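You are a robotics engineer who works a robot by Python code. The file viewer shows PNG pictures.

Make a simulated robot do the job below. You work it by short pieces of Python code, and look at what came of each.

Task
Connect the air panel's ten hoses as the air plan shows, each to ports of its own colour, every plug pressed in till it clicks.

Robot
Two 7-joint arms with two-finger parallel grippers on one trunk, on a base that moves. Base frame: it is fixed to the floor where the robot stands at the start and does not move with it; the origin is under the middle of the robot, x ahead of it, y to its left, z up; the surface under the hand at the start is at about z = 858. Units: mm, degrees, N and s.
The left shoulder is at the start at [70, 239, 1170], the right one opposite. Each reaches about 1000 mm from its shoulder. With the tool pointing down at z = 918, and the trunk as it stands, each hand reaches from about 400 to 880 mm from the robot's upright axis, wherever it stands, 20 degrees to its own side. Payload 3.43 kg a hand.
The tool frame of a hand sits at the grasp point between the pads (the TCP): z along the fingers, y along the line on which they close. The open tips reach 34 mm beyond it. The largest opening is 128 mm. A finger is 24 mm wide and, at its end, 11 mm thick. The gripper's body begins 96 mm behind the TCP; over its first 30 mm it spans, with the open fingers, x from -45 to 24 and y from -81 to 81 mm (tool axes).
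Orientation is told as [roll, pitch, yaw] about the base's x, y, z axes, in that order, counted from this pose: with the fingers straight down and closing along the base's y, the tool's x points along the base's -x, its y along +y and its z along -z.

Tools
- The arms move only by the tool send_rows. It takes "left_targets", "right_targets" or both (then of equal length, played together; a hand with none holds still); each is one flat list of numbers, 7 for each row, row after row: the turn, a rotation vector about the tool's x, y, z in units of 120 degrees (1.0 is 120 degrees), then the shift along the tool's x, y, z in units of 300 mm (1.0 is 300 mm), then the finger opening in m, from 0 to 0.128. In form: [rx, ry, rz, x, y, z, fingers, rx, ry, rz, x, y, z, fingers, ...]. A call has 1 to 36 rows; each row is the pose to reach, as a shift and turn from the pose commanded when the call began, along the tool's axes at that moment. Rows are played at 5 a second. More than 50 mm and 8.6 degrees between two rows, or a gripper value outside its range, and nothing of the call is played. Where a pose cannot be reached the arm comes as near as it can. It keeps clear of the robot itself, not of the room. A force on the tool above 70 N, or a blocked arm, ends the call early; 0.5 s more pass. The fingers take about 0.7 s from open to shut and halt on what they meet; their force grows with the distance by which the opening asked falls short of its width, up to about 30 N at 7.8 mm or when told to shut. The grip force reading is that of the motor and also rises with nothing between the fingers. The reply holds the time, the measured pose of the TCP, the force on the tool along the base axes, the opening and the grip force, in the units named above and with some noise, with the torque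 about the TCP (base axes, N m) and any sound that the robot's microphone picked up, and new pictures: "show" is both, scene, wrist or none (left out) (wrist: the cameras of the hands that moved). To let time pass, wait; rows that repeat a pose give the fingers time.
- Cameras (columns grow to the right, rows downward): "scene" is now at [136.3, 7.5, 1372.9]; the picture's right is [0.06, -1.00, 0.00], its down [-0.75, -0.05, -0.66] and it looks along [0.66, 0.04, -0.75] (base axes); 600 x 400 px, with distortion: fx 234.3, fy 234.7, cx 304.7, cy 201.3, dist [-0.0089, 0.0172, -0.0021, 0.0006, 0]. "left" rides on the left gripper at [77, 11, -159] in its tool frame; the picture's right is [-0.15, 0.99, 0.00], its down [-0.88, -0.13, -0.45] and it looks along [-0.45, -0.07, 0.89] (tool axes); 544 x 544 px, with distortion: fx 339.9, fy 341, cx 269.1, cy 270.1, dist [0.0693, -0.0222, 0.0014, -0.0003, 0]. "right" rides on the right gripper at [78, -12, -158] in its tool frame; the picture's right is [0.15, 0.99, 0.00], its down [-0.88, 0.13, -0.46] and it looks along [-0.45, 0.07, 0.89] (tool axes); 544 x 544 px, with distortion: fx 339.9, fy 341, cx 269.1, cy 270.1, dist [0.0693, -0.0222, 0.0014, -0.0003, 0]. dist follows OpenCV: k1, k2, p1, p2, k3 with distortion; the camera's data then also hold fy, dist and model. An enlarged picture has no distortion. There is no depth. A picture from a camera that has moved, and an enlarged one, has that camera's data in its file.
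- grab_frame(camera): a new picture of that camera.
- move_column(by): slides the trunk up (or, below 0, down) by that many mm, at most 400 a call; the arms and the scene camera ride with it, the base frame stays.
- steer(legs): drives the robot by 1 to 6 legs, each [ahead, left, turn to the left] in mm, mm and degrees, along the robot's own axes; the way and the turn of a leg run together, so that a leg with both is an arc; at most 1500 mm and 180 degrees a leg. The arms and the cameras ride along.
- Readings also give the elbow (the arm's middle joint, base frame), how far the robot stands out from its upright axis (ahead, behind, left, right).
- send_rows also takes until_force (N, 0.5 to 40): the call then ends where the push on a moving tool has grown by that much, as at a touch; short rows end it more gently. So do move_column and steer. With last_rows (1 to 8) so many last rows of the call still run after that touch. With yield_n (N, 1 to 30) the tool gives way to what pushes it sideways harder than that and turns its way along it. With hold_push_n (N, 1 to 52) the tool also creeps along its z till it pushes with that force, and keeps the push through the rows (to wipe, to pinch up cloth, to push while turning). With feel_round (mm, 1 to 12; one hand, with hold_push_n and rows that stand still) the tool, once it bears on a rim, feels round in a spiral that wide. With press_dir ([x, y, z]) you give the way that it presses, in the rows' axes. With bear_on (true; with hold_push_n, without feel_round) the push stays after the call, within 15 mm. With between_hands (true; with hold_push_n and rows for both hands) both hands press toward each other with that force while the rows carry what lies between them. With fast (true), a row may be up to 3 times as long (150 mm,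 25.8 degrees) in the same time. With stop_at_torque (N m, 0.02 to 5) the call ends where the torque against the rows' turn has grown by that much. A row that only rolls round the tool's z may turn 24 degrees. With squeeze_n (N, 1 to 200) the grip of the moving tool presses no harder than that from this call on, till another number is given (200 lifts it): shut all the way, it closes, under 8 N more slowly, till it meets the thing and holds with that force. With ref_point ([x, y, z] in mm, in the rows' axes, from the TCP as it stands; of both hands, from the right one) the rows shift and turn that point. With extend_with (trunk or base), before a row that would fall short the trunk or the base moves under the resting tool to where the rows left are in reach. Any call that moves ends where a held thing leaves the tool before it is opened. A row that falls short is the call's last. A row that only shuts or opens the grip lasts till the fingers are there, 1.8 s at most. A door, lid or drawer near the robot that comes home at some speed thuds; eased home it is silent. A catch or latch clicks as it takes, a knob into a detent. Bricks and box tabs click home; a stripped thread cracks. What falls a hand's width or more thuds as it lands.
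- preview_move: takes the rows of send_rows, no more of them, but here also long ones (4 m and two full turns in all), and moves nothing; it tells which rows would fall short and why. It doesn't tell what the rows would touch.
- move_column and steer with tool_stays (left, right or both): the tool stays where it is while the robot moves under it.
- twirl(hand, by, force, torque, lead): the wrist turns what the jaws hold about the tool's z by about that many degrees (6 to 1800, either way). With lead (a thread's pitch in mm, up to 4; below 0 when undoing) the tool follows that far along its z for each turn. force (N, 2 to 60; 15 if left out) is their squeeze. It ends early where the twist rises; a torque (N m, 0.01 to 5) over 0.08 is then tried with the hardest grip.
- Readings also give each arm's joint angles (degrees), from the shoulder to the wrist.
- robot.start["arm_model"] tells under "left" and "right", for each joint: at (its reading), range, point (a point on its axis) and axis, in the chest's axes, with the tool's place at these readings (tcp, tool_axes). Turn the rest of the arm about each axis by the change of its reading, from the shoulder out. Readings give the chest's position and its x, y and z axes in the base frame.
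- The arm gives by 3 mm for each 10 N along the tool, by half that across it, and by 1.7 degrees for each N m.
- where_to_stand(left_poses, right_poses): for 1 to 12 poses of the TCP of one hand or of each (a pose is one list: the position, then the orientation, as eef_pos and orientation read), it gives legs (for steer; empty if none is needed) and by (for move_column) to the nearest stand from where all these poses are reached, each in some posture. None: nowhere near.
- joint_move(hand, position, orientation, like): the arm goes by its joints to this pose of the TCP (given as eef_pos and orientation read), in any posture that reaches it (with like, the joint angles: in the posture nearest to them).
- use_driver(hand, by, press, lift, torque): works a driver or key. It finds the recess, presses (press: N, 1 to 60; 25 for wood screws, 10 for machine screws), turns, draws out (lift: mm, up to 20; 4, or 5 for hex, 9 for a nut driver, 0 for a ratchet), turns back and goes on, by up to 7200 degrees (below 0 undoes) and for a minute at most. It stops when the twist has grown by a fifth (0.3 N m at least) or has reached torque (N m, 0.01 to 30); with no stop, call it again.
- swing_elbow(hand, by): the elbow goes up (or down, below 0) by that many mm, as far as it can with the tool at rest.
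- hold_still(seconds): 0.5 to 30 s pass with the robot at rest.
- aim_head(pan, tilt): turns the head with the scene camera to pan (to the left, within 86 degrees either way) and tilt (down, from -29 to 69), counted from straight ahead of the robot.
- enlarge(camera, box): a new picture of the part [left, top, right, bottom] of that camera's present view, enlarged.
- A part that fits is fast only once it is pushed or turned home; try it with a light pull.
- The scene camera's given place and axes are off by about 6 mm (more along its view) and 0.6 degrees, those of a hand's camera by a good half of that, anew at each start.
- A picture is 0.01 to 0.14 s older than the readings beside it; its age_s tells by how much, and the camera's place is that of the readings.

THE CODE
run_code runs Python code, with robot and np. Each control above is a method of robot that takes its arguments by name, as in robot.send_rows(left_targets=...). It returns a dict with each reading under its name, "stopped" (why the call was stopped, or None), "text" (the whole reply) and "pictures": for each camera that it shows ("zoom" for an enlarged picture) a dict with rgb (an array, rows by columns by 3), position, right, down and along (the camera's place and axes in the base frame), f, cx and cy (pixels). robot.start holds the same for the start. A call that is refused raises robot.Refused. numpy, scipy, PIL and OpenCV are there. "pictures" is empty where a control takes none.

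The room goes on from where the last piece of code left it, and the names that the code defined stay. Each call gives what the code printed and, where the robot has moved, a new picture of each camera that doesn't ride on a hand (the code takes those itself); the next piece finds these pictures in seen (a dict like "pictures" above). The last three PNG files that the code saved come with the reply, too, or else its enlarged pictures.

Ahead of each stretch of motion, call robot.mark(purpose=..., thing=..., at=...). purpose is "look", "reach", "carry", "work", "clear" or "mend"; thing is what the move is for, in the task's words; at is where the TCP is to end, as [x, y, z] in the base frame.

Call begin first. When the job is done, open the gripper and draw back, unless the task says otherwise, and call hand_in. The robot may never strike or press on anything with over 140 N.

Request:
begin()

```text
The code runs in /workdir/runs/start0.
time: 0.0
left_eef_pos: [357.9, 493.5, 1219.5]
left_orientation: [-0.1, 0.0, 0.0]
left_force: [0.1, 0.6, 0.4]
left_wrist_torque: [-0.01, 0.01, -0.02]
left_opening: 128.0
left_grip_force: 0.1
left_joint angles: [15.5, 120.8, 7.3, 114.2, 127.3, -97.7, 24.6]
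left_elbow: [40.1, 603.9, 1392.2]
right_eef_pos: [601.6, -19.5, 1215.5]
right_orientation: [-0.1, 0.1, -0.2]
right_force: [0.2, 0.1, 0.5]
right_wrist_torque: [0.0, -0.02, 0.03]
right_opening: 128.1
right_grip_force: 0.0
right_joint angles: [109.2, 12.7, -74.6, 78.2, -74.5, 112.2, -108.8]
right_elbow: [469.1, -303.8, 1316.6]
trunk travel left (down, up): [-650.0, 290.0]
robot x, y, heading: [0.5, -0.2, -0.0]
stands out: [653.0, 299.0, 694.0, 380.0]
chest position: [3.6, 2.3, 1169.2]
chest axes: [[1.0, 0.0, -0.0031], [0.0, 1.0, -0.0017], [0.0031, 0.0017, 1.0]]
head pan, tilt: [3.6, 48.7]
at 0 s; pictures: scene
```

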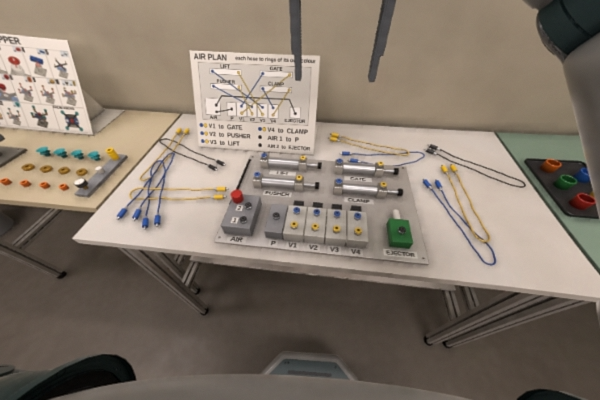

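```python
import json
print(robot.start.keys())
print(robot.start["arm_model"])
print({k:(v if k!='rgb' else v.shape) for k,v in robot.start['pictures']['scene'].items()})
from PIL import Image
def sv(p,name):
    Image.fromarray(np.asarray(p['rgb']).astype(np.uint8)).save(name)
r=robot.enlarge(camera='scene',box=[180,40,330,160]); sv(r['pictures']['zoom'],'plan.png')
print({k:(v if k!='rgb' else v.shape) for k,v in r['pictures']['zoom'].items()})
print(r['text'])
r=robot.enlarge(camera='scene',box=[205,140,440,275]); sv(r['pictures']['zoom'],'panel.png')
r=robot.enlarge(camera='scene',box=[90,110,250,250]); sv(r['pictures']['zoom'],'left.png')
```

```text
dict_keys(['stopped', 'text', 'time', 'left_eef_pos', 'left_orientation', 'left_force', 'left_wrist_torque', 'left_opening', 'left_grip_force', 'left_joint angles', 'left_elbow', 'right_eef_pos', 'right_orientation', 'right_force', 'right_wrist_torque', 'right_opening', 'right_grip_force', 'right_joint angles', 'right_elbow', 'trunk travel left (down, up)', 'robot x, y, heading', 'stands out', 'chest position', 'chest axes', 'head pan, tilt', 'pictures', 'arm_model'])
{'left': {'at': [15.54, 120.75, 7.28, 114.23, 127.28, -97.7, 24.57], 'range': [[-66.0, 170.0], [-23.0, 147.0], [-147.0, 147.0], [2.0, 144.0], [-164.0, 164.0], [-115.0, 115.0], [-172.0, 172.0]], 'point': [[66.3, 161.3, 0.8], [66.3, 237.4, 1.0], [48.5, 347.8, 64.4], [37.2, 603.1, 224.6], [142.5, 583.4, 259.2], [348.6, 489.1, 290.8], [348.9, 489.3, 235.8]], 'axis': [[0.0, -1.0, -0.0017], [0.9626, -0.0005, 0.2709], [0.1385, -0.8586, -0.4937], [0.3529, 0.5085, -0.7854], [-0.9007, 0.412, -0.1379], [-0.4154, -0.9096, -0.0045], [-0.0055, -0.0024, 1.0]], 'slides': [False, False, False, False, False, False, False], 'tcp': [349.9, 489.7, 54.8], 'tool_axes': [[-1.0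, -0.0005, -0.0055], [-0.0005, 1.0, 0.0024], [0.0055, 0.0024, -1.0]]}, 'right': {'at': [109.19, 12.68, -74.58, 78.19, -74.54, 112.22, -108.8], 'range': [[-66.0, 170.0], [-23.0, 147.0], [-147.0, 147.0], [2.0, 144.0], [-164.0, 164.0], [-115.0, 115.0], [-172.0, 172.0]], 'point': [[66.3, -165.3, 0.3], [66.3, -241.4, 0.2], [184.6, -269.7, 41.7], [464.3, -305.0, 149.2], [524.9, -224.0, 198.5], [593.0, -23.8, 285.9], [593.3, -23.6, 230.9]], 'axis': [[0.0, -1.0, -0.0017], [0.3317, 0.0016, -0.9434], [0.9204, -0.22, 0.3232], [-0.3748, -0.2609, 0.8896], [0.2973, 0.8751, 0.3819], [-0.9463, 0.3234, -0.0041], [0.0052, 0.0025, -1.0]], 'slides': [False, False, False, False, False, False, False], 'tcp': [594.2, -23.2, 49.9], 'tool_axes': [[-1.0, 0.0012, -0.0052], [0.0012, 1.0, 0.0025], [0.0052, 0.0025, -1.0]]}}
{'position': array([ 136.3,    7.5, 1372.9]), 'right': array([ 0.0626, -0.998 ,  0.0015]), 'down': array([-0.7516, -0.0481, -0.6579]), 'along': array([ 0.6567,  0.0401, -0.7531]), 'f': 234.3, 'cx': 304.7, 'cy': 201.3, 'fy': 234.7, 'dist': array([-0.0089,  0.0172, -0.0021,  0.0006,  0.    ]), 'model': 'radial', 'age_s': 0.046, 'rgb': (400, 600, 3)}
{'position': array([ 136.3,    7.5, 1372.9]), 'right': array([ 0.0626, -0.998 ,  0.0015]), 'down': array([-0.7516, -0.0481, -0.6579]), 'along': array([ 0.6567,  0.0401, -0.7531]), 'f': 777.4, 'cx': 465.1, 'cy': 531.9, 'age_s': 0.046, 'rgb': (396, 600, 3)}
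3.32 times; it has an f, cx and cy of its own
at 0 s; pictures: plan.png, panel.png, left.png
```

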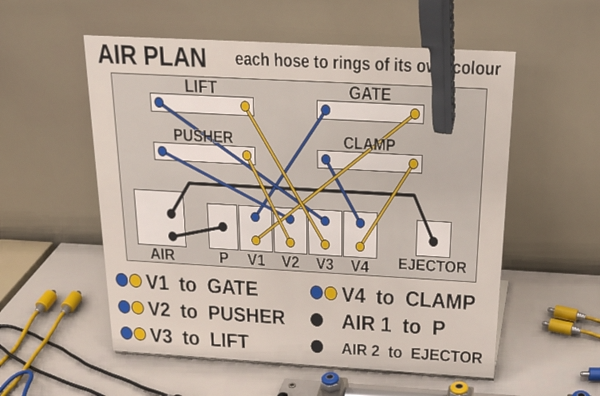

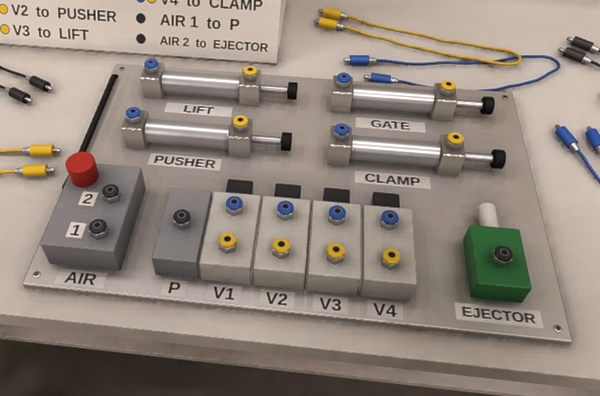

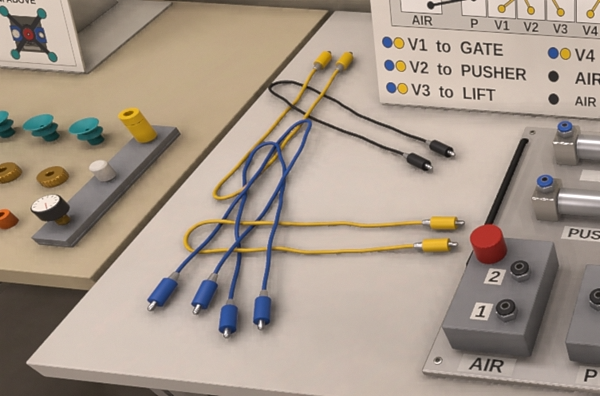

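```python
r=robot.enlarge(camera='scene',box=[320,115,540,275]); sv(r['pictures']['zoom'],'right.png')
r=robot.grab_frame(camera='left'); print(r['pictures'].keys()); sv(r['pictures']['left'],'l.png'); pl0=r['pictures']['left']
print({k:(v if k!='rgb' else v.shape) for k,v in pl0.items()})
r=robot.grab_frame(camera='right'); sv(r['pictures']['right'],'r.png'); pr0=r['pictures']['right']
print({k:(v if k!='rgb' else v.shape) for k,v in pr0.items()})
print(r.keys())
```

```text
dict_keys(['left'])
{'position': array([ 281.9,  505.6, 1377.5]), 'right': array([ 0.1456,  0.9894, -0.001 ]), 'down': array([ 0.8808, -0.1291,  0.4556]), 'along': array([ 0.4506, -0.0672, -0.8902]), 'f': 339.9, 'cx': 269.1, 'cy': 270.1, 'fy': 341.0, 'dist': array([ 0.0693, -0.0222,  0.0014, -0.0003,  0.    ]), 'model': 'radial', 'age_s': 0.026, 'rgb': (544, 544, 3)}
{'position': array([ 524.9,  -31.3, 1372.1]), 'right': array([-1.454e-01,  9.894e-01, -6.000e-04]), 'down': array([0.8816, 0.1298, 0.4537]), 'along': array([ 0.449 ,  0.0656, -0.8912]), 'f': 339.9, 'cx': 269.1, 'cy': 270.1, 'fy': 341.0, 'dist': array([ 0.0693, -0.0222,  0.0014, -0.0003,  0.    ]), 'model': 'radial', 'age_s': 0.053, 'rgb': (544, 544, 3)}
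dict_keys(['stopped', 'text', 'taken', 'pictures'])
at 0 s; pictures: right.png, l.png, r.png
```

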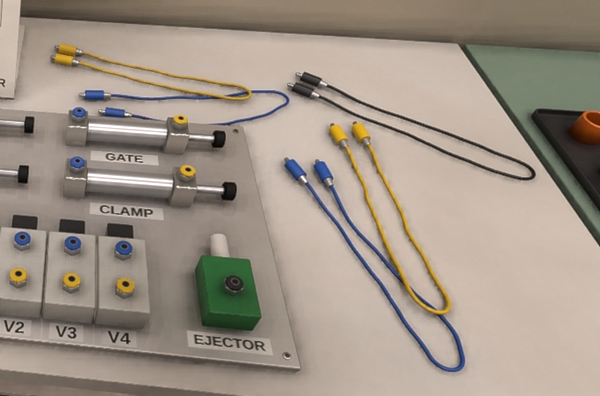

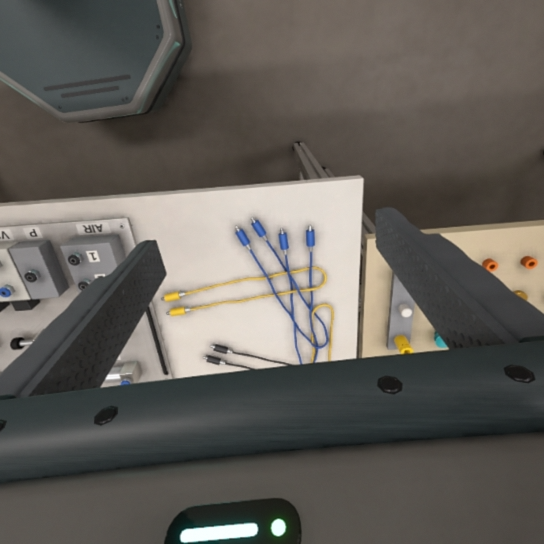

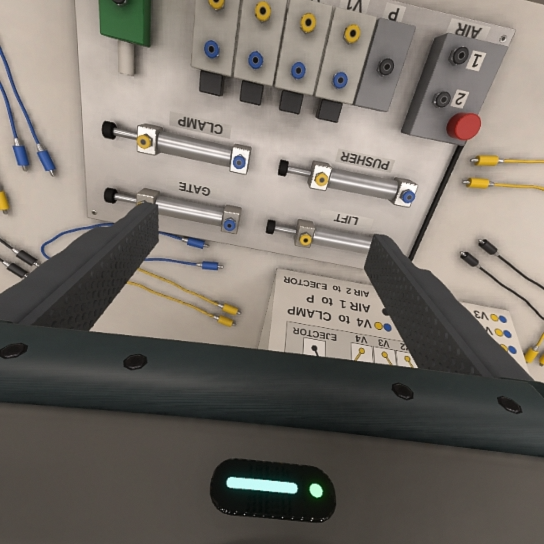

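```python
import cv2
from scipy.spatial.transform import Rotation as Rot
def zoom(cam,box,name=None):
    r=robot.enlarge(camera=cam,box=[int(b) for b in box]); p=r['pictures']['zoom']
    if name: sv(p,name)
    return p
def ray(p,u,v):
    fx=p['f']; fy=p.get('fy',fx)
    if 'dist' in p and p['dist'] is not None:
        K=np.array([[fx,0,p['cx']],[0,fy,p['cy']],[0,0,1]])
        x,y=cv2.undistortPoints(np.array([[[u,v]]],float),K,np.array(p['dist'],float))[0,0]
    else:
        x,y=(u-p['cx'])/fx,(v-p['cy'])/fy
    d=np.array(p['right'])*x+np.array(p['down'])*y+np.array(p['along'])
    return np.array(p['position'],float),d/np.linalg.norm(d)
def onz(p,u,v,z):
    o,d=ray(p,u,v); return o+d*(z-o[2])/d[2]
def tri(obs):
    A=np.zeros((3,3));b=np.zeros(3);R=[]
    for p,u,v in obs:
        o,d=ray(p,u,v);M=np.eye(3)-np.outer(d,d);A+=M;b+=M@o;R.append((o,M))
    X=np.linalg.solve(A,b)
    return X,[float(np.linalg.norm(M@(X-o))) for o,M in R]
def proj(p,X):
    X=np.atleast_2d(np.array(X,float))-p['position']
    c=np.stack([X@p['right'],X@p['down'],X@p['along']],1)
    fx=p['f']; fy=p.get('fy',fx)
    K=np.array([[fx,0,p['cx']],[0,fy,p['cy']],[0,0,1]])
    d=np.array(p['dist'],float) if 'dist' in p else np.zeros(5)
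    o=cv2.projectPoints(c,np.zeros(3),np.zeros(3),K,d)[0][:,0]
    return o[0] if len(o)==1 else o
np.set_printoptions(precision=1,suppress=True,linewidth=150)
zr1=zoom('right',[380,10,520,150],'a.png')
zr2=zoom('right',[180,0,380,130],'b.png')
zr3=zoom('right',[440,130,544,290],'c.png')
```

```text
at 0 s; pictures: a.png, b.png, c.png
```

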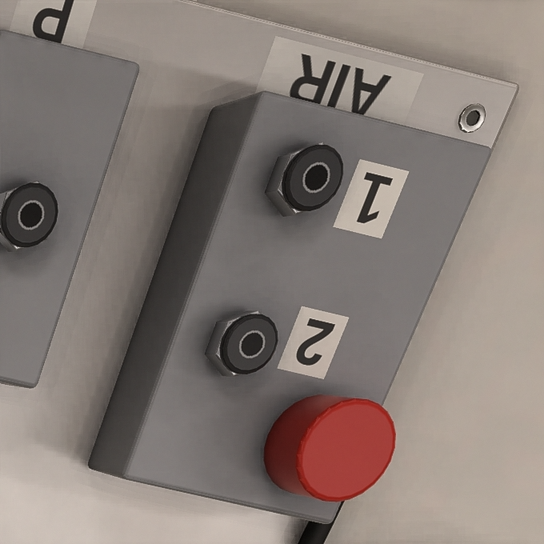

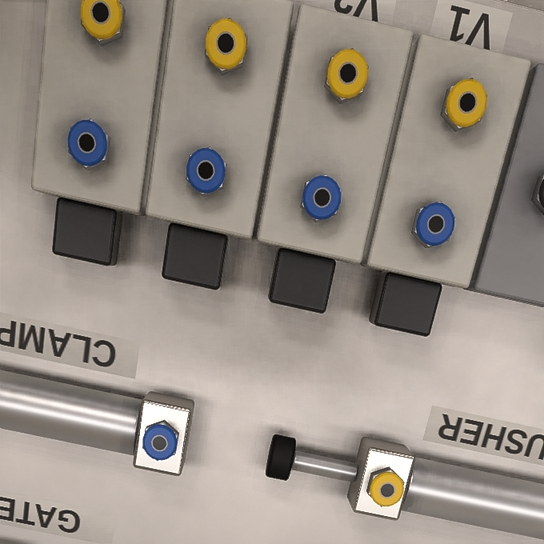

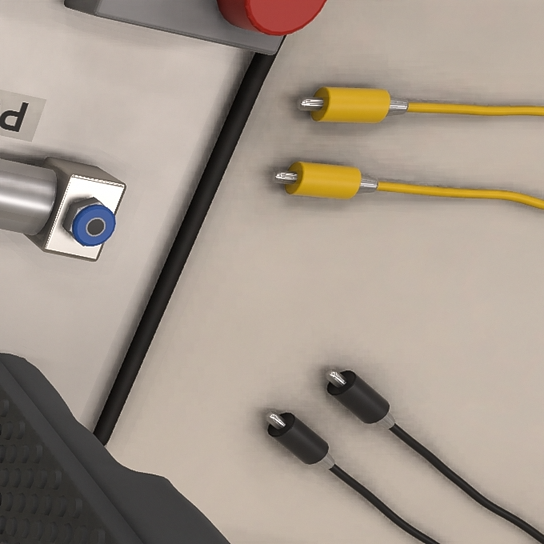

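```python
zs1=zoom('scene',[215,185,315,252],'a.png')
zs2=zoom('scene',[320,190,420,257],'b.png')
zs3=zoom('scene',[248,145,348,212],'c.png')
zs4=zoom('scene',[320,145,420,212])
```

```text
at 0 s; pictures: a.png, b.png, c.png
```

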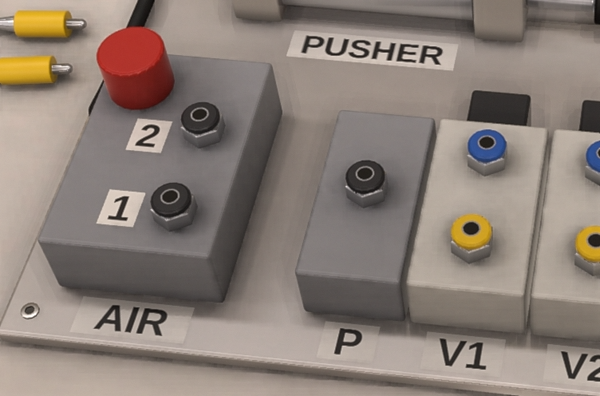

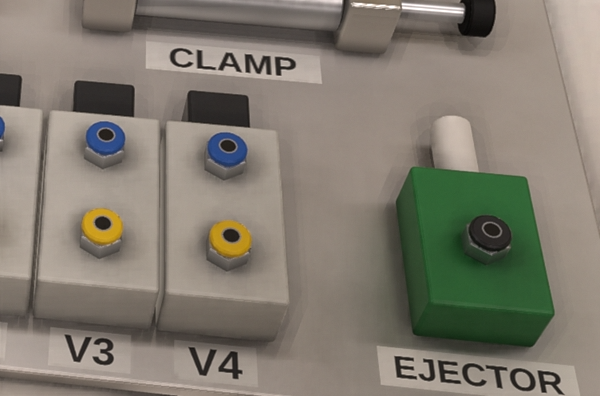

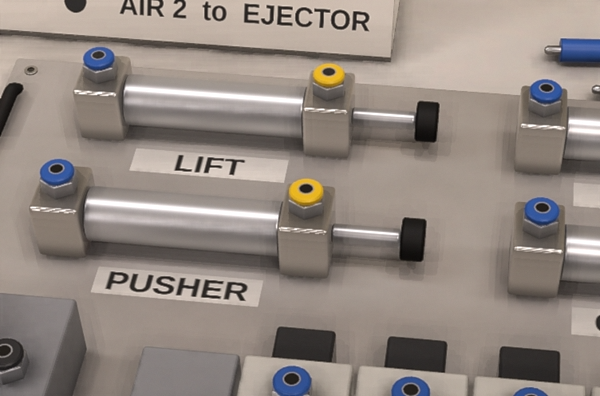

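```python
obs={'AIR1':[(zs1,170.5,196),(zr1,316,177)],
'AIR2':[(zs1,199.5,114.5),(zr1,252,344)],
'P':[(zs1,365,173),(zr1,31,215)],
'V1b':[(zs1,487,142),(zr2,436,224)],
'V1y':[(zs1,471,228),(zr2,467,103)],
'V3b':[(zs2,106,134.5),(zr2,205.5,171)],
'V3y':[(zs2,102,223),(zr2,225.5,43)],
'V4b':[(zs2,228,146),(zr2,87,143)],
'V4y':[(zs2,231,235.5),(zr2,100.5,12.5)],
'PUb':[(zs3,56,169),(zr3,96,227)],
'PUy':[(zs3,306,188),(zr2,387,490)],
'CLb':[(zs3,542,207.5),(zr2,159,443)],
}
for k,o in obs.items():
    print(k,*tri(o))
sv(zs4,'a.png')
zr4=zoom('right',[90,110,260,260],'b.png')
zl1=zoom('left',[0,220,130,330],'c.png')
```

```text
AIR1 [460.9 171.7 927.9] [2.05261085434758, 2.052610854347521]
AIR2 [503.6 169.4 928.4] [2.1057066549830354, 2.105706654983046]
P [481.   96.6 923.7] [1.7271208931583726, 1.7271208931583815]
V1b [500.3  48.2 924.4] [1.3960283224975973, 1.3960283224976135]
V1y [456.9  50.8 922.9] [1.5568470033097146, 1.5568470033097273]
V3b [495.3 -50.6 924.2] [0.6067745637001701, 0.6067745637001539]
V3y [451.6 -48.1 923. ] [0.8525466797249572, 0.8525466797249821]
V4b [492.6 -99.9 924.1] [0.04369664283091214, 0.0436966428309184]
V4y [449.  -97.8 922.9] [0.2566128947363851, 0.25661289473632803]
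PUb [617.1 169.7 928. ] [2.18378316551055, 2.1837831655106426]
PUy [610.3  50.8 929.9] [1.5839174151318487, 1.58391741513187]
CLb [604.4 -57.7 930. ] [0.5708359179055149, 0.5708359179054944]
at 0 s; pictures: a.png, b.png, c.png
```

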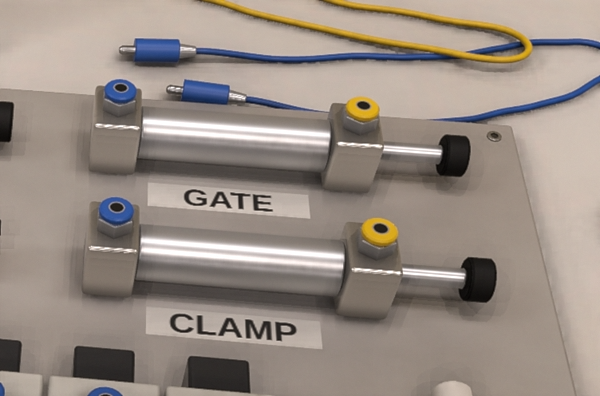

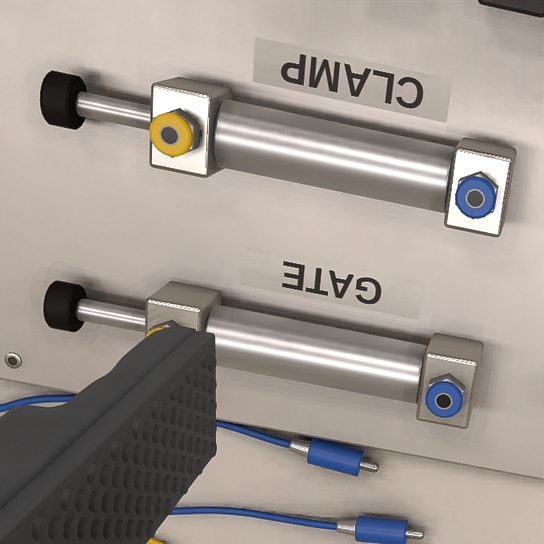

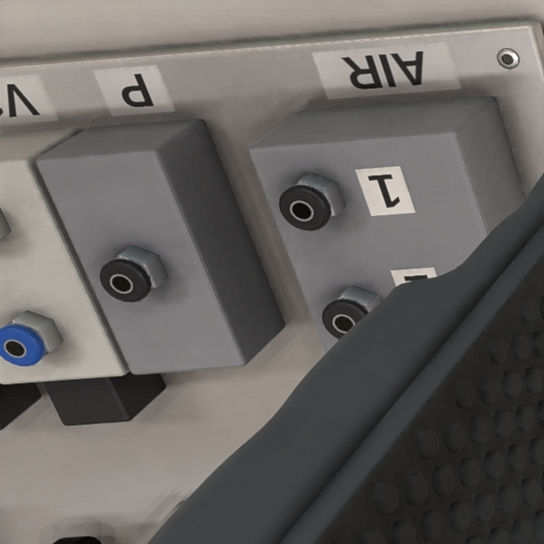

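```python
zf=zoom('scene',[280,20,400,100],'a.png')
zp1=zoom('right',[455,135,545,225],'b.png')
zl2=zoom('left',[150,200,340,390],'c.png')
```

```text
Traceback (most recent call last):
  File "code6", line 3, in <module>
    zp1=zoom('right',[455,135,545,225],'b.png')
  File "code3", line 5, in zoom
    r=robot.enlarge(camera=cam,box=[int(b) for b in box]); p=r['pictures']['zoom']
Refused: 545 is not a number from 0 to 544
at 0 s; pictures: a.png
```

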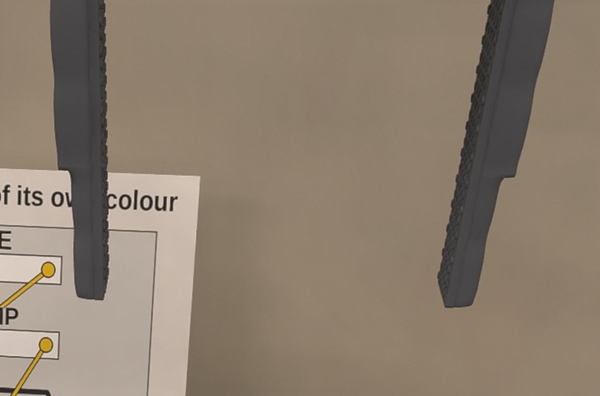

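```python
zp1=zoom('right',[454,135,544,225],'a.png')
zl2=zoom('left',[150,200,340,390],'b.png')
zfr=zoom('right',[340,200,520,380],'c.png')
```

```text
at 0 s; pictures: a.png, b.png, c.png
```

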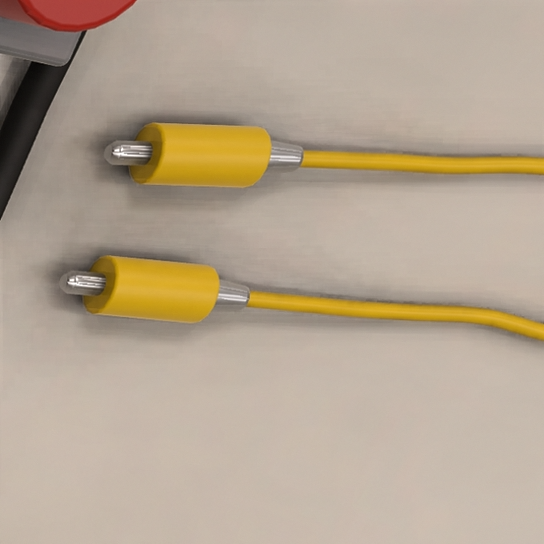

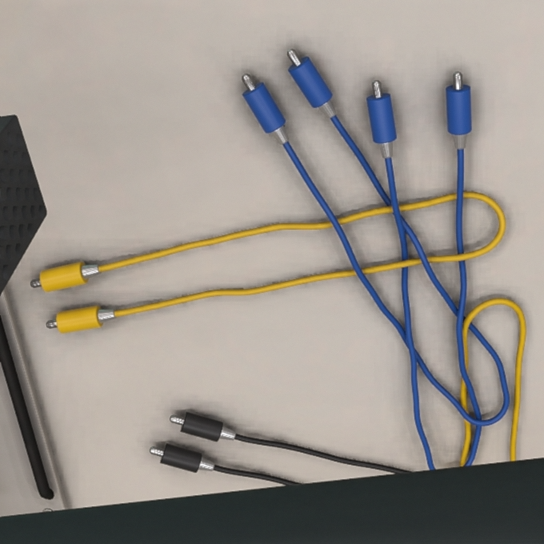

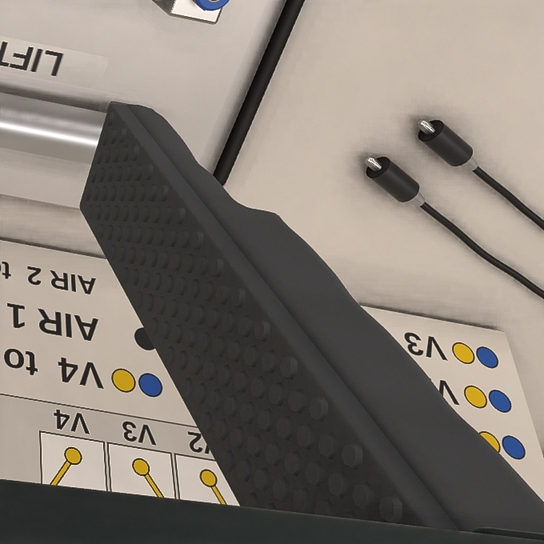

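```python
zsA=zoom('scene',[105,170,235,240],'a.png')
zsB=zoom('scene',[135,118,235,184],'b.png')
zsC=zoom('scene',[320,120,440,190],'c.png')
zsD=zoom('scene',[405,135,505,201])
```

```text
at 0 s; pictures: a.png, b.png, c.png
```

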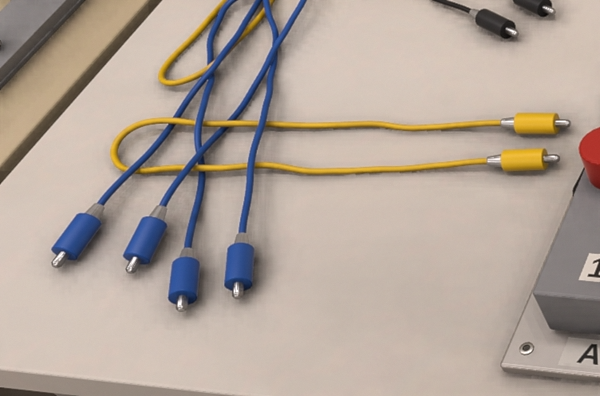

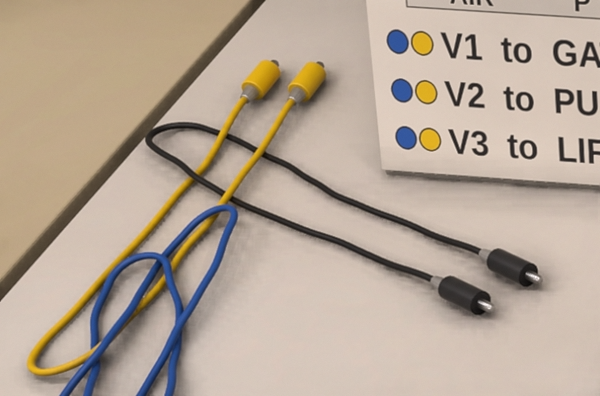

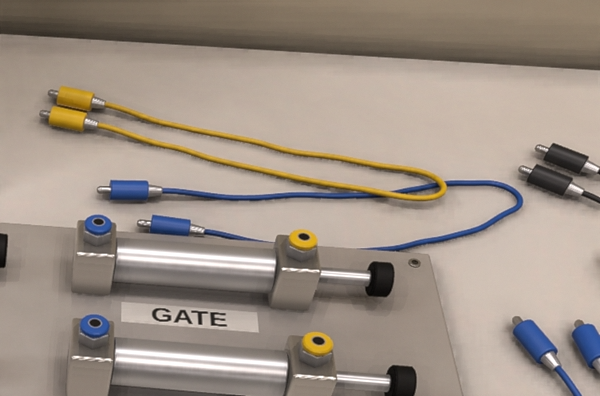

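```python
from scipy.optimize import least_squares
for p in [zs1,zs2,zs3,zs4,zsA,zsB,zsC,zsD,zf]: p['cam']='scene'
for p in [zr1,zr2,zr3,zr4,zp1,zfr,pr0]: p['cam']='right'
for p in [zl1,zl2,pl0]: p['cam']='left'
obs['AIR1'].append((zl1,301,209)); obs['P'].append((zl1,122,283)); obs['V1b'].append((zl1,15,348)); obs['AIR2'].append((zl1,343.5,324))
obs['CLb']+= [(zs4,117,207.5),(zr4,475,198.5)]
obs['CLy']=[(zs4,381,228),(zr4,169.5,135)]
obs['GAb']=[(zs4,121,87.5),(zr4,443.5,401)]
obs['scrFL']=[(zs1,30,310),(zr1,473,118),(zl1,508.5,58.5)]
obs['scrBR']=[(zs4,494,136),(zr4,13,360)]
obs['yA1tip']=[(zsA,560,158),(zp1,104,153),(zl2,31,284)]
obs['yA2tip']=[(zsA,570,123),(zp1,60,282),(zl2,47,324.5)]
obs['yA1end']=[(zsA,488,161),(zp1,303,157),(zl2,99,268)]
obs['yA2end']=[(zsA,501,123),(zp1,249,297),(zl2,115,314)]
obs['kA1tip']=[(zsB,491,309),(zfr,419,122),(zl2,169,419)]
obs['kA2tip']=[(zsB,539,280),(zfr,366,158),(zl2,150,451)]
obs['kA1end']=[(zsB,432,279),(zfr,476,169),(zl2,235,436)]
obs['kA2end']=[(zsB,480,251),(zfr,422,205),(zl2,214,467)]
obs['bA1tip']=[(zsA,237,296),(zl2,246,75)]
obs['bA2tip']=[(zsA,181,308),(zl2,291,51)]
obs['bB1tip']=[(zsA,130,270),(zl2,376,81)]
obs['bB2tip']=[(zsA,55,265),(zl2,458,72)]
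obs['bA1end']=[(zsA,243,234),(zl2,286,143)]
obs['bA2end']=[(zsA,189,248),(zl2,333,117)]
obs['bB1end']=[(zsA,162,207),(zl2,389,158)]
obs['bB2end']=[(zsA,100,205),(zl2,461,150)]
obs['bC1tip']=[(zs4,166,89),(zr4,379,467)]
obs['bC2tip']=[(zs4,119,49),(zr4,424,535)]
obs['bC1end']=[(zs4,246,98),(zr4,290,445)]
obs['bC2end']=[(zs4,196,52),(zr4,338,526)]
CAL={c:np.zeros(6) for c in ['scene','left','right']}
def corr(p,cal=None):
    c=(cal or CAL)[p['cam']]
    R=np.stack([p['right'],p['down'],p['along']],1).astype(float)
    U,_,Vt=np.linalg.svd(R); R=U@Vt
    R2=R@Rot.from_rotvec(np.radians(c[3:])).as_matrix()
    q={k:v for k,v in p.items() if k!='rgb'}
    q['position']=np.array(p['position'],float)+R@c[:3]; q['right'],q['down'],q['along']=R2.T
    return q
def ba(obs,extra=None):
    global CAL
    keys=[k for k in obs]; cams=['scene','left','right']
    X0=np.array([tri([(corr(p),u,v) for p,u,v in obs[k]])[0] for k in keys])
    sig={'scene':[4,4,7,.4,.4,.4],'left':[2,2,3.5,.25,.25,.25],'right':[2,2,3.5,.25,.25,.25]}
    def res(x):
        cal={c:x[6*i:6*i+6] for i,c in enumerate(cams)}
        X=x[18:].reshape(-1,3); r=[cal[c]/np.array(sig[c]) for c in cams]
        cache={}
        for k,P in zip(keys,X):
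            s=0.35 if not (k.endswith('tip') or k.endswith('end')) else 0.8
            for p,u,v in obs[k]:
                if id(p) not in cache: cache[id(p)]=corr(p,cal)
                q=cache[id(p)]; d=P-q['position']; z=d@q['along']
                r.append(np.array([d@q['right']/z-(u-q['cx'])/q['f'],d@q['down']/z-(v-q['cy'])/q['f']])*z/s)
        if extra: r.append(extra(dict(zip(keys,X))))
        return np.concatenate(r)
    s=least_squares(res,np.concatenate([np.concatenate([CAL[c] for c in cams]),X0.ravel()]))
    CAL={c:s.x[6*i:6*i+6] for i,c in enumerate(cams)}
    return dict(zip(keys,s.x[18:].reshape(-1,3))),s
def extra(P):
    r=[]
    g=['V1b','V1y','V3b','V3y','V4b','V4y','P']; z=np.array([P[k][2] for k in g]); r+=list((z-z.mean())/0.3)
    g=['PUb','PUy','CLb','CLy','GAb']; z=np.array([P[k][2] for k in g]); r+=list((z-z.mean())/0.3)
    r.append((P['scrFL'][2]-P['scrBR'][2])/0.3)
    g=[k for k in P if k.endswith('tip')]; z=np.array([P[k][2] for k in g]); r+=list((z-z.mean())/1)
    return np.array(r)
PT,s=ba(obs,extra)
print(s.cost,len(s.fun)); 
with np.printoptions(precision=2): print(CAL)
for k,v in PT.items(): print(k,v,np.round(tri([(corr(p),u,w) for p,u,w in obs[k]])[1],1))
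for k in PT:
    if k.endswith('tip'): print(k,np.linalg.norm(PT[k]-PT[k[:-3]+'end']))
sv(zsD,'a.png')
```

```text
20.273158892520524 215
{'scene': array([ 1.05,  7.49, -5.08, -0.61, -0.22,  0.32]), 'left': array([-1.31, -0.  ,  2.31,  0.25,  0.07, -0.26]), 'right': array([ 1.47,  2.28, -1.91, -0.12, -0.3 ,  0.24])}
AIR1 [460.8 181.2 906.1] [0.3 0.  0.3]
AIR2 [505.8 178.6 906.3] [0.2 0.1 0.3]
P [481.4 102.6 901. ] [0.1 0.1 0.1]
V1b [501.4  51.8 901. ] [0.1 0.  0. ]
V1y [455.7  54.5 900.9] [0.1 0.1]
V3b [495.4 -51.7 900.9] [0. 0.]
V3y [449.4 -48.9 900.9] [0.1 0.1]
V4b [ 492.3 -103.4  900.9] [0.1 0.1]
V4y [ 446.4 -100.8  900.9] [0. 0.]
PUb [625.7 179.5 902.9] [0. 0.]
PUy [618.5  54.5 903. ] [0.1 0.1]
CLb [611.7 -60.1 902.9] [0.2 0.2 0.2 0.1]
CLy [ 604.4 -184.6  903. ] [0.2 0.2]
GAb [701.4 -65.3 903. ] [0.1 0.1]
scrFL [431.8 246.3 857.5] [0.1 0.1 0.1]
scrBR [ 726.8 -277.   857.4] [0. 0.]
yA1tip [573.  267.6 855.5] [0.2 0.3 0. ]
yA2tip [603.7 269.3 855.6] [0.4 0.4 0. ]
yA1end [567.  312.9 856.9] [0.6 0.6 0.1]
yA2end [600.4 314.7 857.2] [0.5 0.3 0.4]
kA1tip [687.3 330.6 856.3] [1.1 0.5 0.7]
kA2tip [712.1 311.3 856.2] [0.7 0.7 0.9]
kA1end [708.3 371.3 857.3] [0.2 0.8 0.6]
kA2end [733.5 351.7 857. ] [0.3 0.7 0.8]
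bA1tip [457.5 424.9 855.4] [0.2 0.2]
bA2tip [447.2 452.4 855.8] [0.2 0.2]
bB1tip [471.5 496.3 855.6] [0.5 0.5]
bB2tip [472.4 542.4 855.7] [0.3 0.3]
bA1end [500.4 440.7 857.3] [0. 0.]
bA2end [489.3 469.6 855.5] [0.3 0.3]
bB1end [516.7 498.4 859.5] [0.3 0.3]
bB2end [518.4 540.2 856.9] [0.6 0.6]
bC1tip [758.9 -98.3 855.9] [0. 0.]
bC2tip [794.3 -72.6 855.9] [0. 0.]
bC1end [ 752.8 -143.2  856.6] [0. 0.]
bC2end [ 796.1 -118.   854.5] [0.3 0.3]
yA1tip 45.77620428854098
yA2tip 45.59646502364418
kA1tip 45.82520723092891
kA2tip 45.790791448046704
bA1tip 45.747362368495196
bA2tip 45.52070922376295
bB1tip 45.487370443172075
bB2tip 46.09204779798663
bC1tip 45.398376038148804
bC2tip 45.47928229750343
at 0 s; pictures: a.png
```

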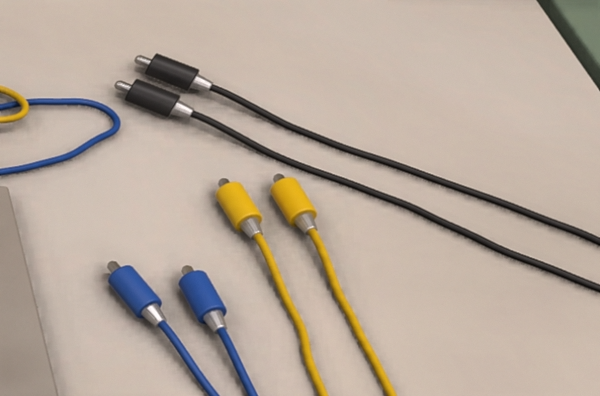

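```python
c=corr(zp1)
zA=856.3
for nm,(u,v) in dict(tip=(104,153),front=(146,154),rear=(262,157),end=(303,157),s1=(210,125),s2=(205,186),pin1=(130,141),pin2=(130,165)).items(): print(nm,onz(c,u,v,zA))
# hose lengths
def plen(p,pts,z=853):
    P=np.array([onz(corr(p),u,v,z) for u,v in pts]); return np.linalg.norm(np.diff(P,axis=0),axis=1).sum()
print('yA',plen(zl2,[(99,268),(200,244),(270,228),(330,225),(400,207),(470,195),(495,203),(503,225),(492,248),(465,257),(400,263),(300,281),(245,292),(205,294),(115,314)]))
print('bA',plen(zl2,[(286,143),(310,188),(335,228),(360,273),(382,310),(405,335),(425,372),(460,408),(485,422),(503,408),(500,365),(465,318),(430,268),(400,212),(365,168),(333,117)]))
print('kA',plen(zsB,[(432,279),(340,241),(250,208),(195,178),(150,143),(160,127),(195,126),(270,157),(340,197),(400,220),(480,251)]))
print('yB',plen(zsB,[(243,99),(205,165),(130,255),(70,318),(32,360),(45,372),(90,355),(150,300),(225,198),(292,100)]))
print('yC',plen(zsC,[(105,105),(200,131),(300,152),(420,170),(443,187),(425,198),(350,189),(240,165),(98,124)]))
print('bC',plen(zsC,[(162,191),(240,198),(350,194),(440,183),(500,185),(520,200),(490,225),(400,246),(300,247),(205,231)]))
print('bD',plen(zsD,[(160,322),(215,396)]))
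zsE=zoom('scene',[410,135,560,275],'a.png'); zsE['cam']='scene'
# finger tip corners in tool frame (right camera), inner face at y=+64
def Rtool(o): return Rot.from_euler('xyz',o,degrees=True).as_matrix()@np.diag([-1.,1,-1])
Rr=Rtool(robot.start['right_orientation']); Pr=np.array(robot.start['right_eef_pos'])
def ontool_y(p,u,v,y):
    o,d=ray(corr(p),u,v); o=Rr.T@(o-Pr); d=Rr.T@d; return o+d*(y-o[1])/d[1]
for u,v in [(108,103),(81,207),(240,503),(430,528)]: print(ontool_y(zfr,u,v,64))
for u,v in [(216,335),(215,455)]: print(ontool_y(zr4,u,v,-64))
```

```text
tip [572.9 266.8 856.3]
front [571.7 276.8 856.3]
rear [568.5 304.4 856.3]
end [567.1 314.  856.3]
s1 [563.3 289.  856.3]
s2 [576.8 293.8 856.3]
pin1 [569.4 271.8 856.3]
pin2 [574.7 274.  856.3]
yA 523.5401062560779
bA 501.79928515165216
kA 532.6454467273653
yB 519.9867215470786
yC 513.2355514326216
bC 499.64580557097383
bD 50.269045156074306
[ 8.7 64.  40.4]
[-14.2  64.   37.9]
[-14.5  64.  -50.9]
[  9.5  64.  -80.1]
[ 12.8 -64.   26.7]
[ -9.4 -64.   25.8]
at 0 s; pictures: a.png
```

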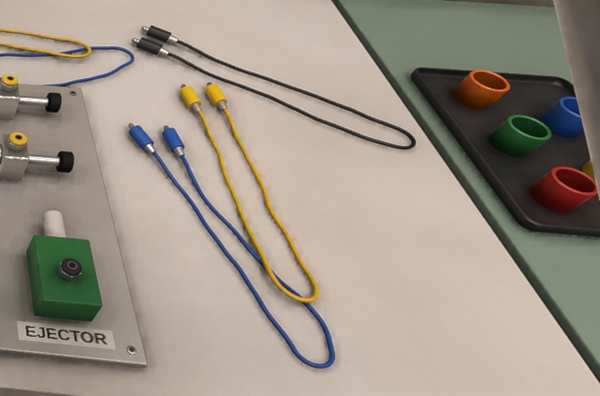

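```python
import time
ps0=robot.start['pictures']['scene']; ps0['cam']='scene'
cs=corr(ps0)
ZT=849.0
print('table corners',[onz(cs,u,v,ZT) for u,v in [(73,240),(182,115),(495,133),(597,298)]])
zc=zoom('scene',[180,40,330,160]); zc['cam']='scene'
zrc=zoom('right',[250,230,544,400],'a.png'); zrc['cam']='right'
print('card bottom',onz(corr(zc),114,351,ZT),onz(corr(zc),495,378,ZT))
zle=zoom('right',[60,0,160,100],'b.png'); zle['cam']='right'
zli=zoom('right',[270,190,400,270],'c.png'); zli['cam']='right'
print('LIb',onz(corr(zs3),98,55,903),'LIy',onz(corr(zs3),329,72,903),'GAy',onz(corr(zs4),364,106,903))
print('EJ',onz(corr(zs2),492,229,901),onz(corr(zs2),492,229,906))
print('V2b',onz(corr(zr2),322,197.5,901),'V2y',onz(corr(zr2),348,73,901))
print('knob',tri([(corr(zs1),133,52),(corr(zr1),343,450)]))
print('AIR top corners',[onz(corr(zs1),u,v,895) for u,v in [(39,240),(211,256),(270,64)]])
```

```text
table corners [array([407.7, 622.5, 849. ]), array([1028.7,  592.1,  849. ]), array([ 957.4, -674.1,  849. ]), array([ 338.9, -594.7,  849. ])]
card bottom [814.8 440.4 849. ] [790.3  17.1 849. ]
LIb [715.5 174.2 903. ] LIy [708.   49.3 903. ] GAy [ 693.4 -190.   903. ]
EJ [ 455.5 -206.9  901. ] [ 452.  -204.6  906. ]
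V2b [498.3   0.1 901. ] V2y [452.5   2.8 901. ]
knob (array([530.5, 212.1, 917.6]), [0.10896801582167079, 0.1089680158216637])
AIR top corners [array([443.4, 235. , 895. ]), array([439.6, 161.5, 895. ]), array([546.7, 156.8, 895. ])]
at 0 s; pictures: a.png, b.png, c.png
```

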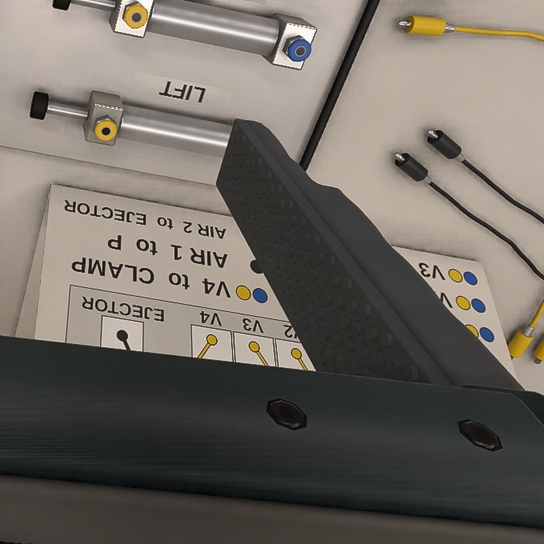

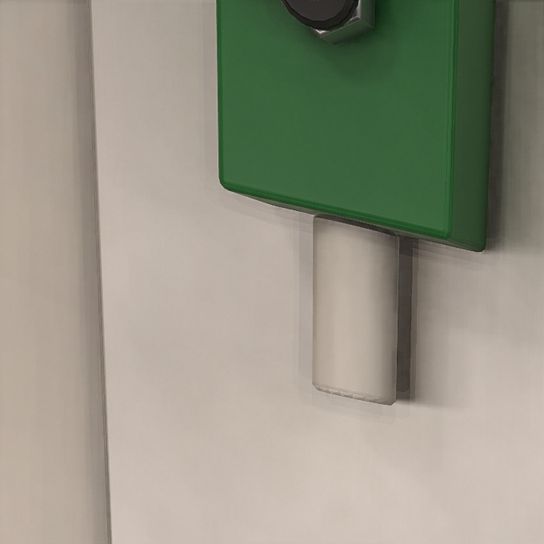

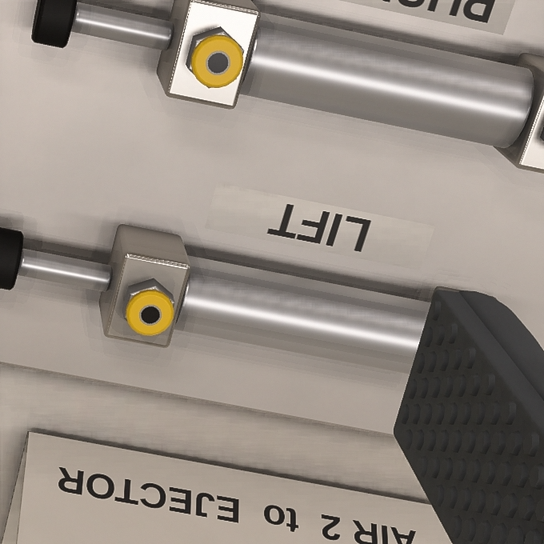

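```python
obs['LIy']=[(zs3,329,72),(zli,150,315)]
obs['PUy'].append((zli,218,62))
obs['cardBR']=[(zc,495,378),(zli,28,432)]
print('cardBR',tri([(corr(p),u,v) for p,u,v in obs['cardBR']]))
obs.pop('cardBR')
# card plane: bottom edge + 'EJECTOR' dot on the plan
print('ej dot',tri([(corr(zc),433,242),(corr(zrc),123,336)]))
PORT={k:PT[k].copy() for k in ['AIR1','AIR2','P','V1b','V1y','V3b','V3y','V4b','V4y','PUb','PUy','CLb','CLy','GAb']}
PORT.update(LIb=np.array([715.5,174.2,903]),LIy=np.array([708,49.3,903.]),GAy=np.array([693.9,-190,903]),V2b=np.array([498.3,.1,901]),V2y=np.array([452.5,2.8,901]),EJ=np.array([455.5,-206.9,901]))
PL={}
for k in PT:
    if k.endswith('tip'): PL[k[:-3]]=(PT[k],PT[k[:-3]+'end'])
for k,(p,a,b) in dict(yB1=(zsB,(276,62),(243,99)),yB2=(zsB,(322,64),(292,100)),yC1=(zsC,(39,114),(98,124)),yC2=(zsC,(48,93),(105,105)),
   kD1=(zsD,(115,84),(192,114)),kD2=(zsD,(135,59),(211,87)),yD1=(zsD,(222,179),(257,235)),yD2=(zsD,(277,175),(311,230)),bD1=(zsD,(111,263),(160,322)),bD2=(zsD,(186,267),(221,329))).items():
    PL[k]=(onz(corr(p),*a,856),onz(corr(p),*b,856))
for k,(a,b) in PL.items(): print(k,a,b,round(np.degrees(np.arctan2(*(a-b)[1::-1]))),round(np.linalg.norm(a-b),1))
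AM=robot.start['arm_model']
CH=[np.array(robot.start['chest position']),np.array(robot.start['chest axes']).T]
def fk(h,q,full=False):
    m=AM[h]; R=np.eye(3); t=np.zeros(3); pts=[];axs=[]
    for i in range(7):
        a=np.array(m['axis'][i]); a=a/np.linalg.norm(a); p=np.array(m['point'][i])
        pts.append(R@p+t); axs.append(R@a)
        Ri=Rot.from_rotvec(a*np.radians(q[i]-m['at'][i])).as_matrix()
        t=R@(p-Ri@p)+t; R=R@Ri
    P=CH[0]+CH[1]@(R@np.array(m['tcp'])+t); Rt=CH[1]@R@np.array(m['tool_axes']).T
    if full: return P,Rt,CH[0]+np.array(pts)@CH[1].T,np.array(axs)@CH[1].T
    return P,Rt
for h in ['left','right']: print(fk(h,robot.start[h+'_joint angles'])[0],robot.start[h+'_eef_pos'])
def ik(h,P,R,q0,it=60,k=0.15):
    q=np.array(q0,float); rg=np.array(AM[h]['range']); mid=rg.mean(1); hw=(rg[:,1]-rg[:,0])/2
    for _ in range(it):
        p,Rt,pts,axs=fk(h,q,True)
        e=np.concatenate([(P-p)/300,Rot.from_matrix(R@Rt.T).as_rotvec()])
        J=np.vstack([np.cross(axs,p-pts).T/300,axs.T])
        Ji=J.T@np.linalg.inv(J@J.T+1e-4*np.eye(6))
        g=-((q-mid)/hw)**5*k
        dq=np.degrees(Ji@e+(np.eye(7)-Ji@J)@g); m=np.abs(dq).max()
        if m>12: dq*=12/m
        q=np.clip(q+dq,rg[:,0],rg[:,1])
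    p,Rt=fk(h,q)
    return q,np.linalg.norm(P-p)+300*np.linalg.norm(Rot.from_matrix(R@Rt.T).as_rotvec()),np.min(np.minimum(q-rg[:,0],rg[:,1]-q))
def Rpt(psi,tau):
    # psi: heading of the camera side; tau>0 leans the fingers toward psi
    d=np.array([np.cos(np.radians(psi)),np.sin(np.radians(psi)),0]); up=np.array([0,0,1.]); t=np.radians(tau)
    z=d*np.sin(t)-up*np.cos(t); x=d*np.cos(t)+up*np.sin(t)
    return np.stack([x,np.cross(z,x),z],1)
print(Rpt(180,0))
def eul(R): return Rot.from_matrix(R@np.diag([-1.,1,-1])).as_euler('xyz',degrees=True)
```

```text
cardBR (array([784.5,  17.5, 853.7]), [0.5748657375476235, 0.5748657375476397])
ej dot (array([854.7,  85. , 966.7]), [0.33669579108611786, 0.3366957910861781])
yA1 [573.  267.6 855.5] [567.  312.9 856.9] -82 45.8
yA2 [603.7 269.3 855.6] [600.4 314.7 857.2] -86 45.6
kA1 [687.3 330.6 856.3] [708.3 371.3 857.3] -117 45.8
kA2 [712.1 311.3 856.2] [733.5 351.7 857. ] -118 45.8
bA1 [457.5 424.9 855.4] [500.4 440.7 857.3] -160 45.7
bA2 [447.2 452.4 855.8] [489.3 469.6 855.5] -158 45.5
bB1 [471.5 496.3 855.6] [516.7 498.4 859.5] -177 45.5
bB2 [472.4 542.4 855.7] [518.4 540.2 856.9] 177 46.1
bC1 [758.9 -98.3 855.9] [ 752.8 -143.2  856.6] 82 45.4
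bC2 [794.3 -72.6 855.9] [ 796.1 -118.   854.5] 92 45.5
yB1 [917.7 547.6 856. ] [875.  551.7 856. ] -5 42.9
yB2 [917.  516.2 856. ] [875.6 519.7 856. ] -5 41.6
yC1 [882.1 -32.3 856. ] [871.7 -76.  856. ] 77 44.9
yC2 [910.  -39.3 856. ] [896.4 -82.2 856. ] 72 45.0
kD1 [ 834.2 -372.6  856. ] [ 807.8 -409.5  856. ] 54 45.4
kD2 [ 859.8 -391.2  856. ] [ 834.3 -428.4  856. ] 56 45.1
yD1 [ 750.5 -408.8  856. ] [ 705.4 -413.   856. ] 5 45.3
yD2 [ 755.6 -440.2  856. ] [ 710.9 -443.   856. ] 4 44.7
bD1 [ 679.3 -329.8  856. ] [ 637.4 -343.1  856. ] 18 44.0
bD2 [ 678.5 -368.   856. ] [ 634.2 -372.2  856. ] 5 44.4
[ 353.7  492.1 1222.3] [357.9, 493.5, 1219.5]
[ 597.9  -20.9 1217.3] [601.6, -19.5, 1215.5]
[[-1.  0. -0.]
 [ 0.  1.  0.]
 [ 0.  0. -1.]]
at 0 s; pictures: none, as the robot has not moved
```

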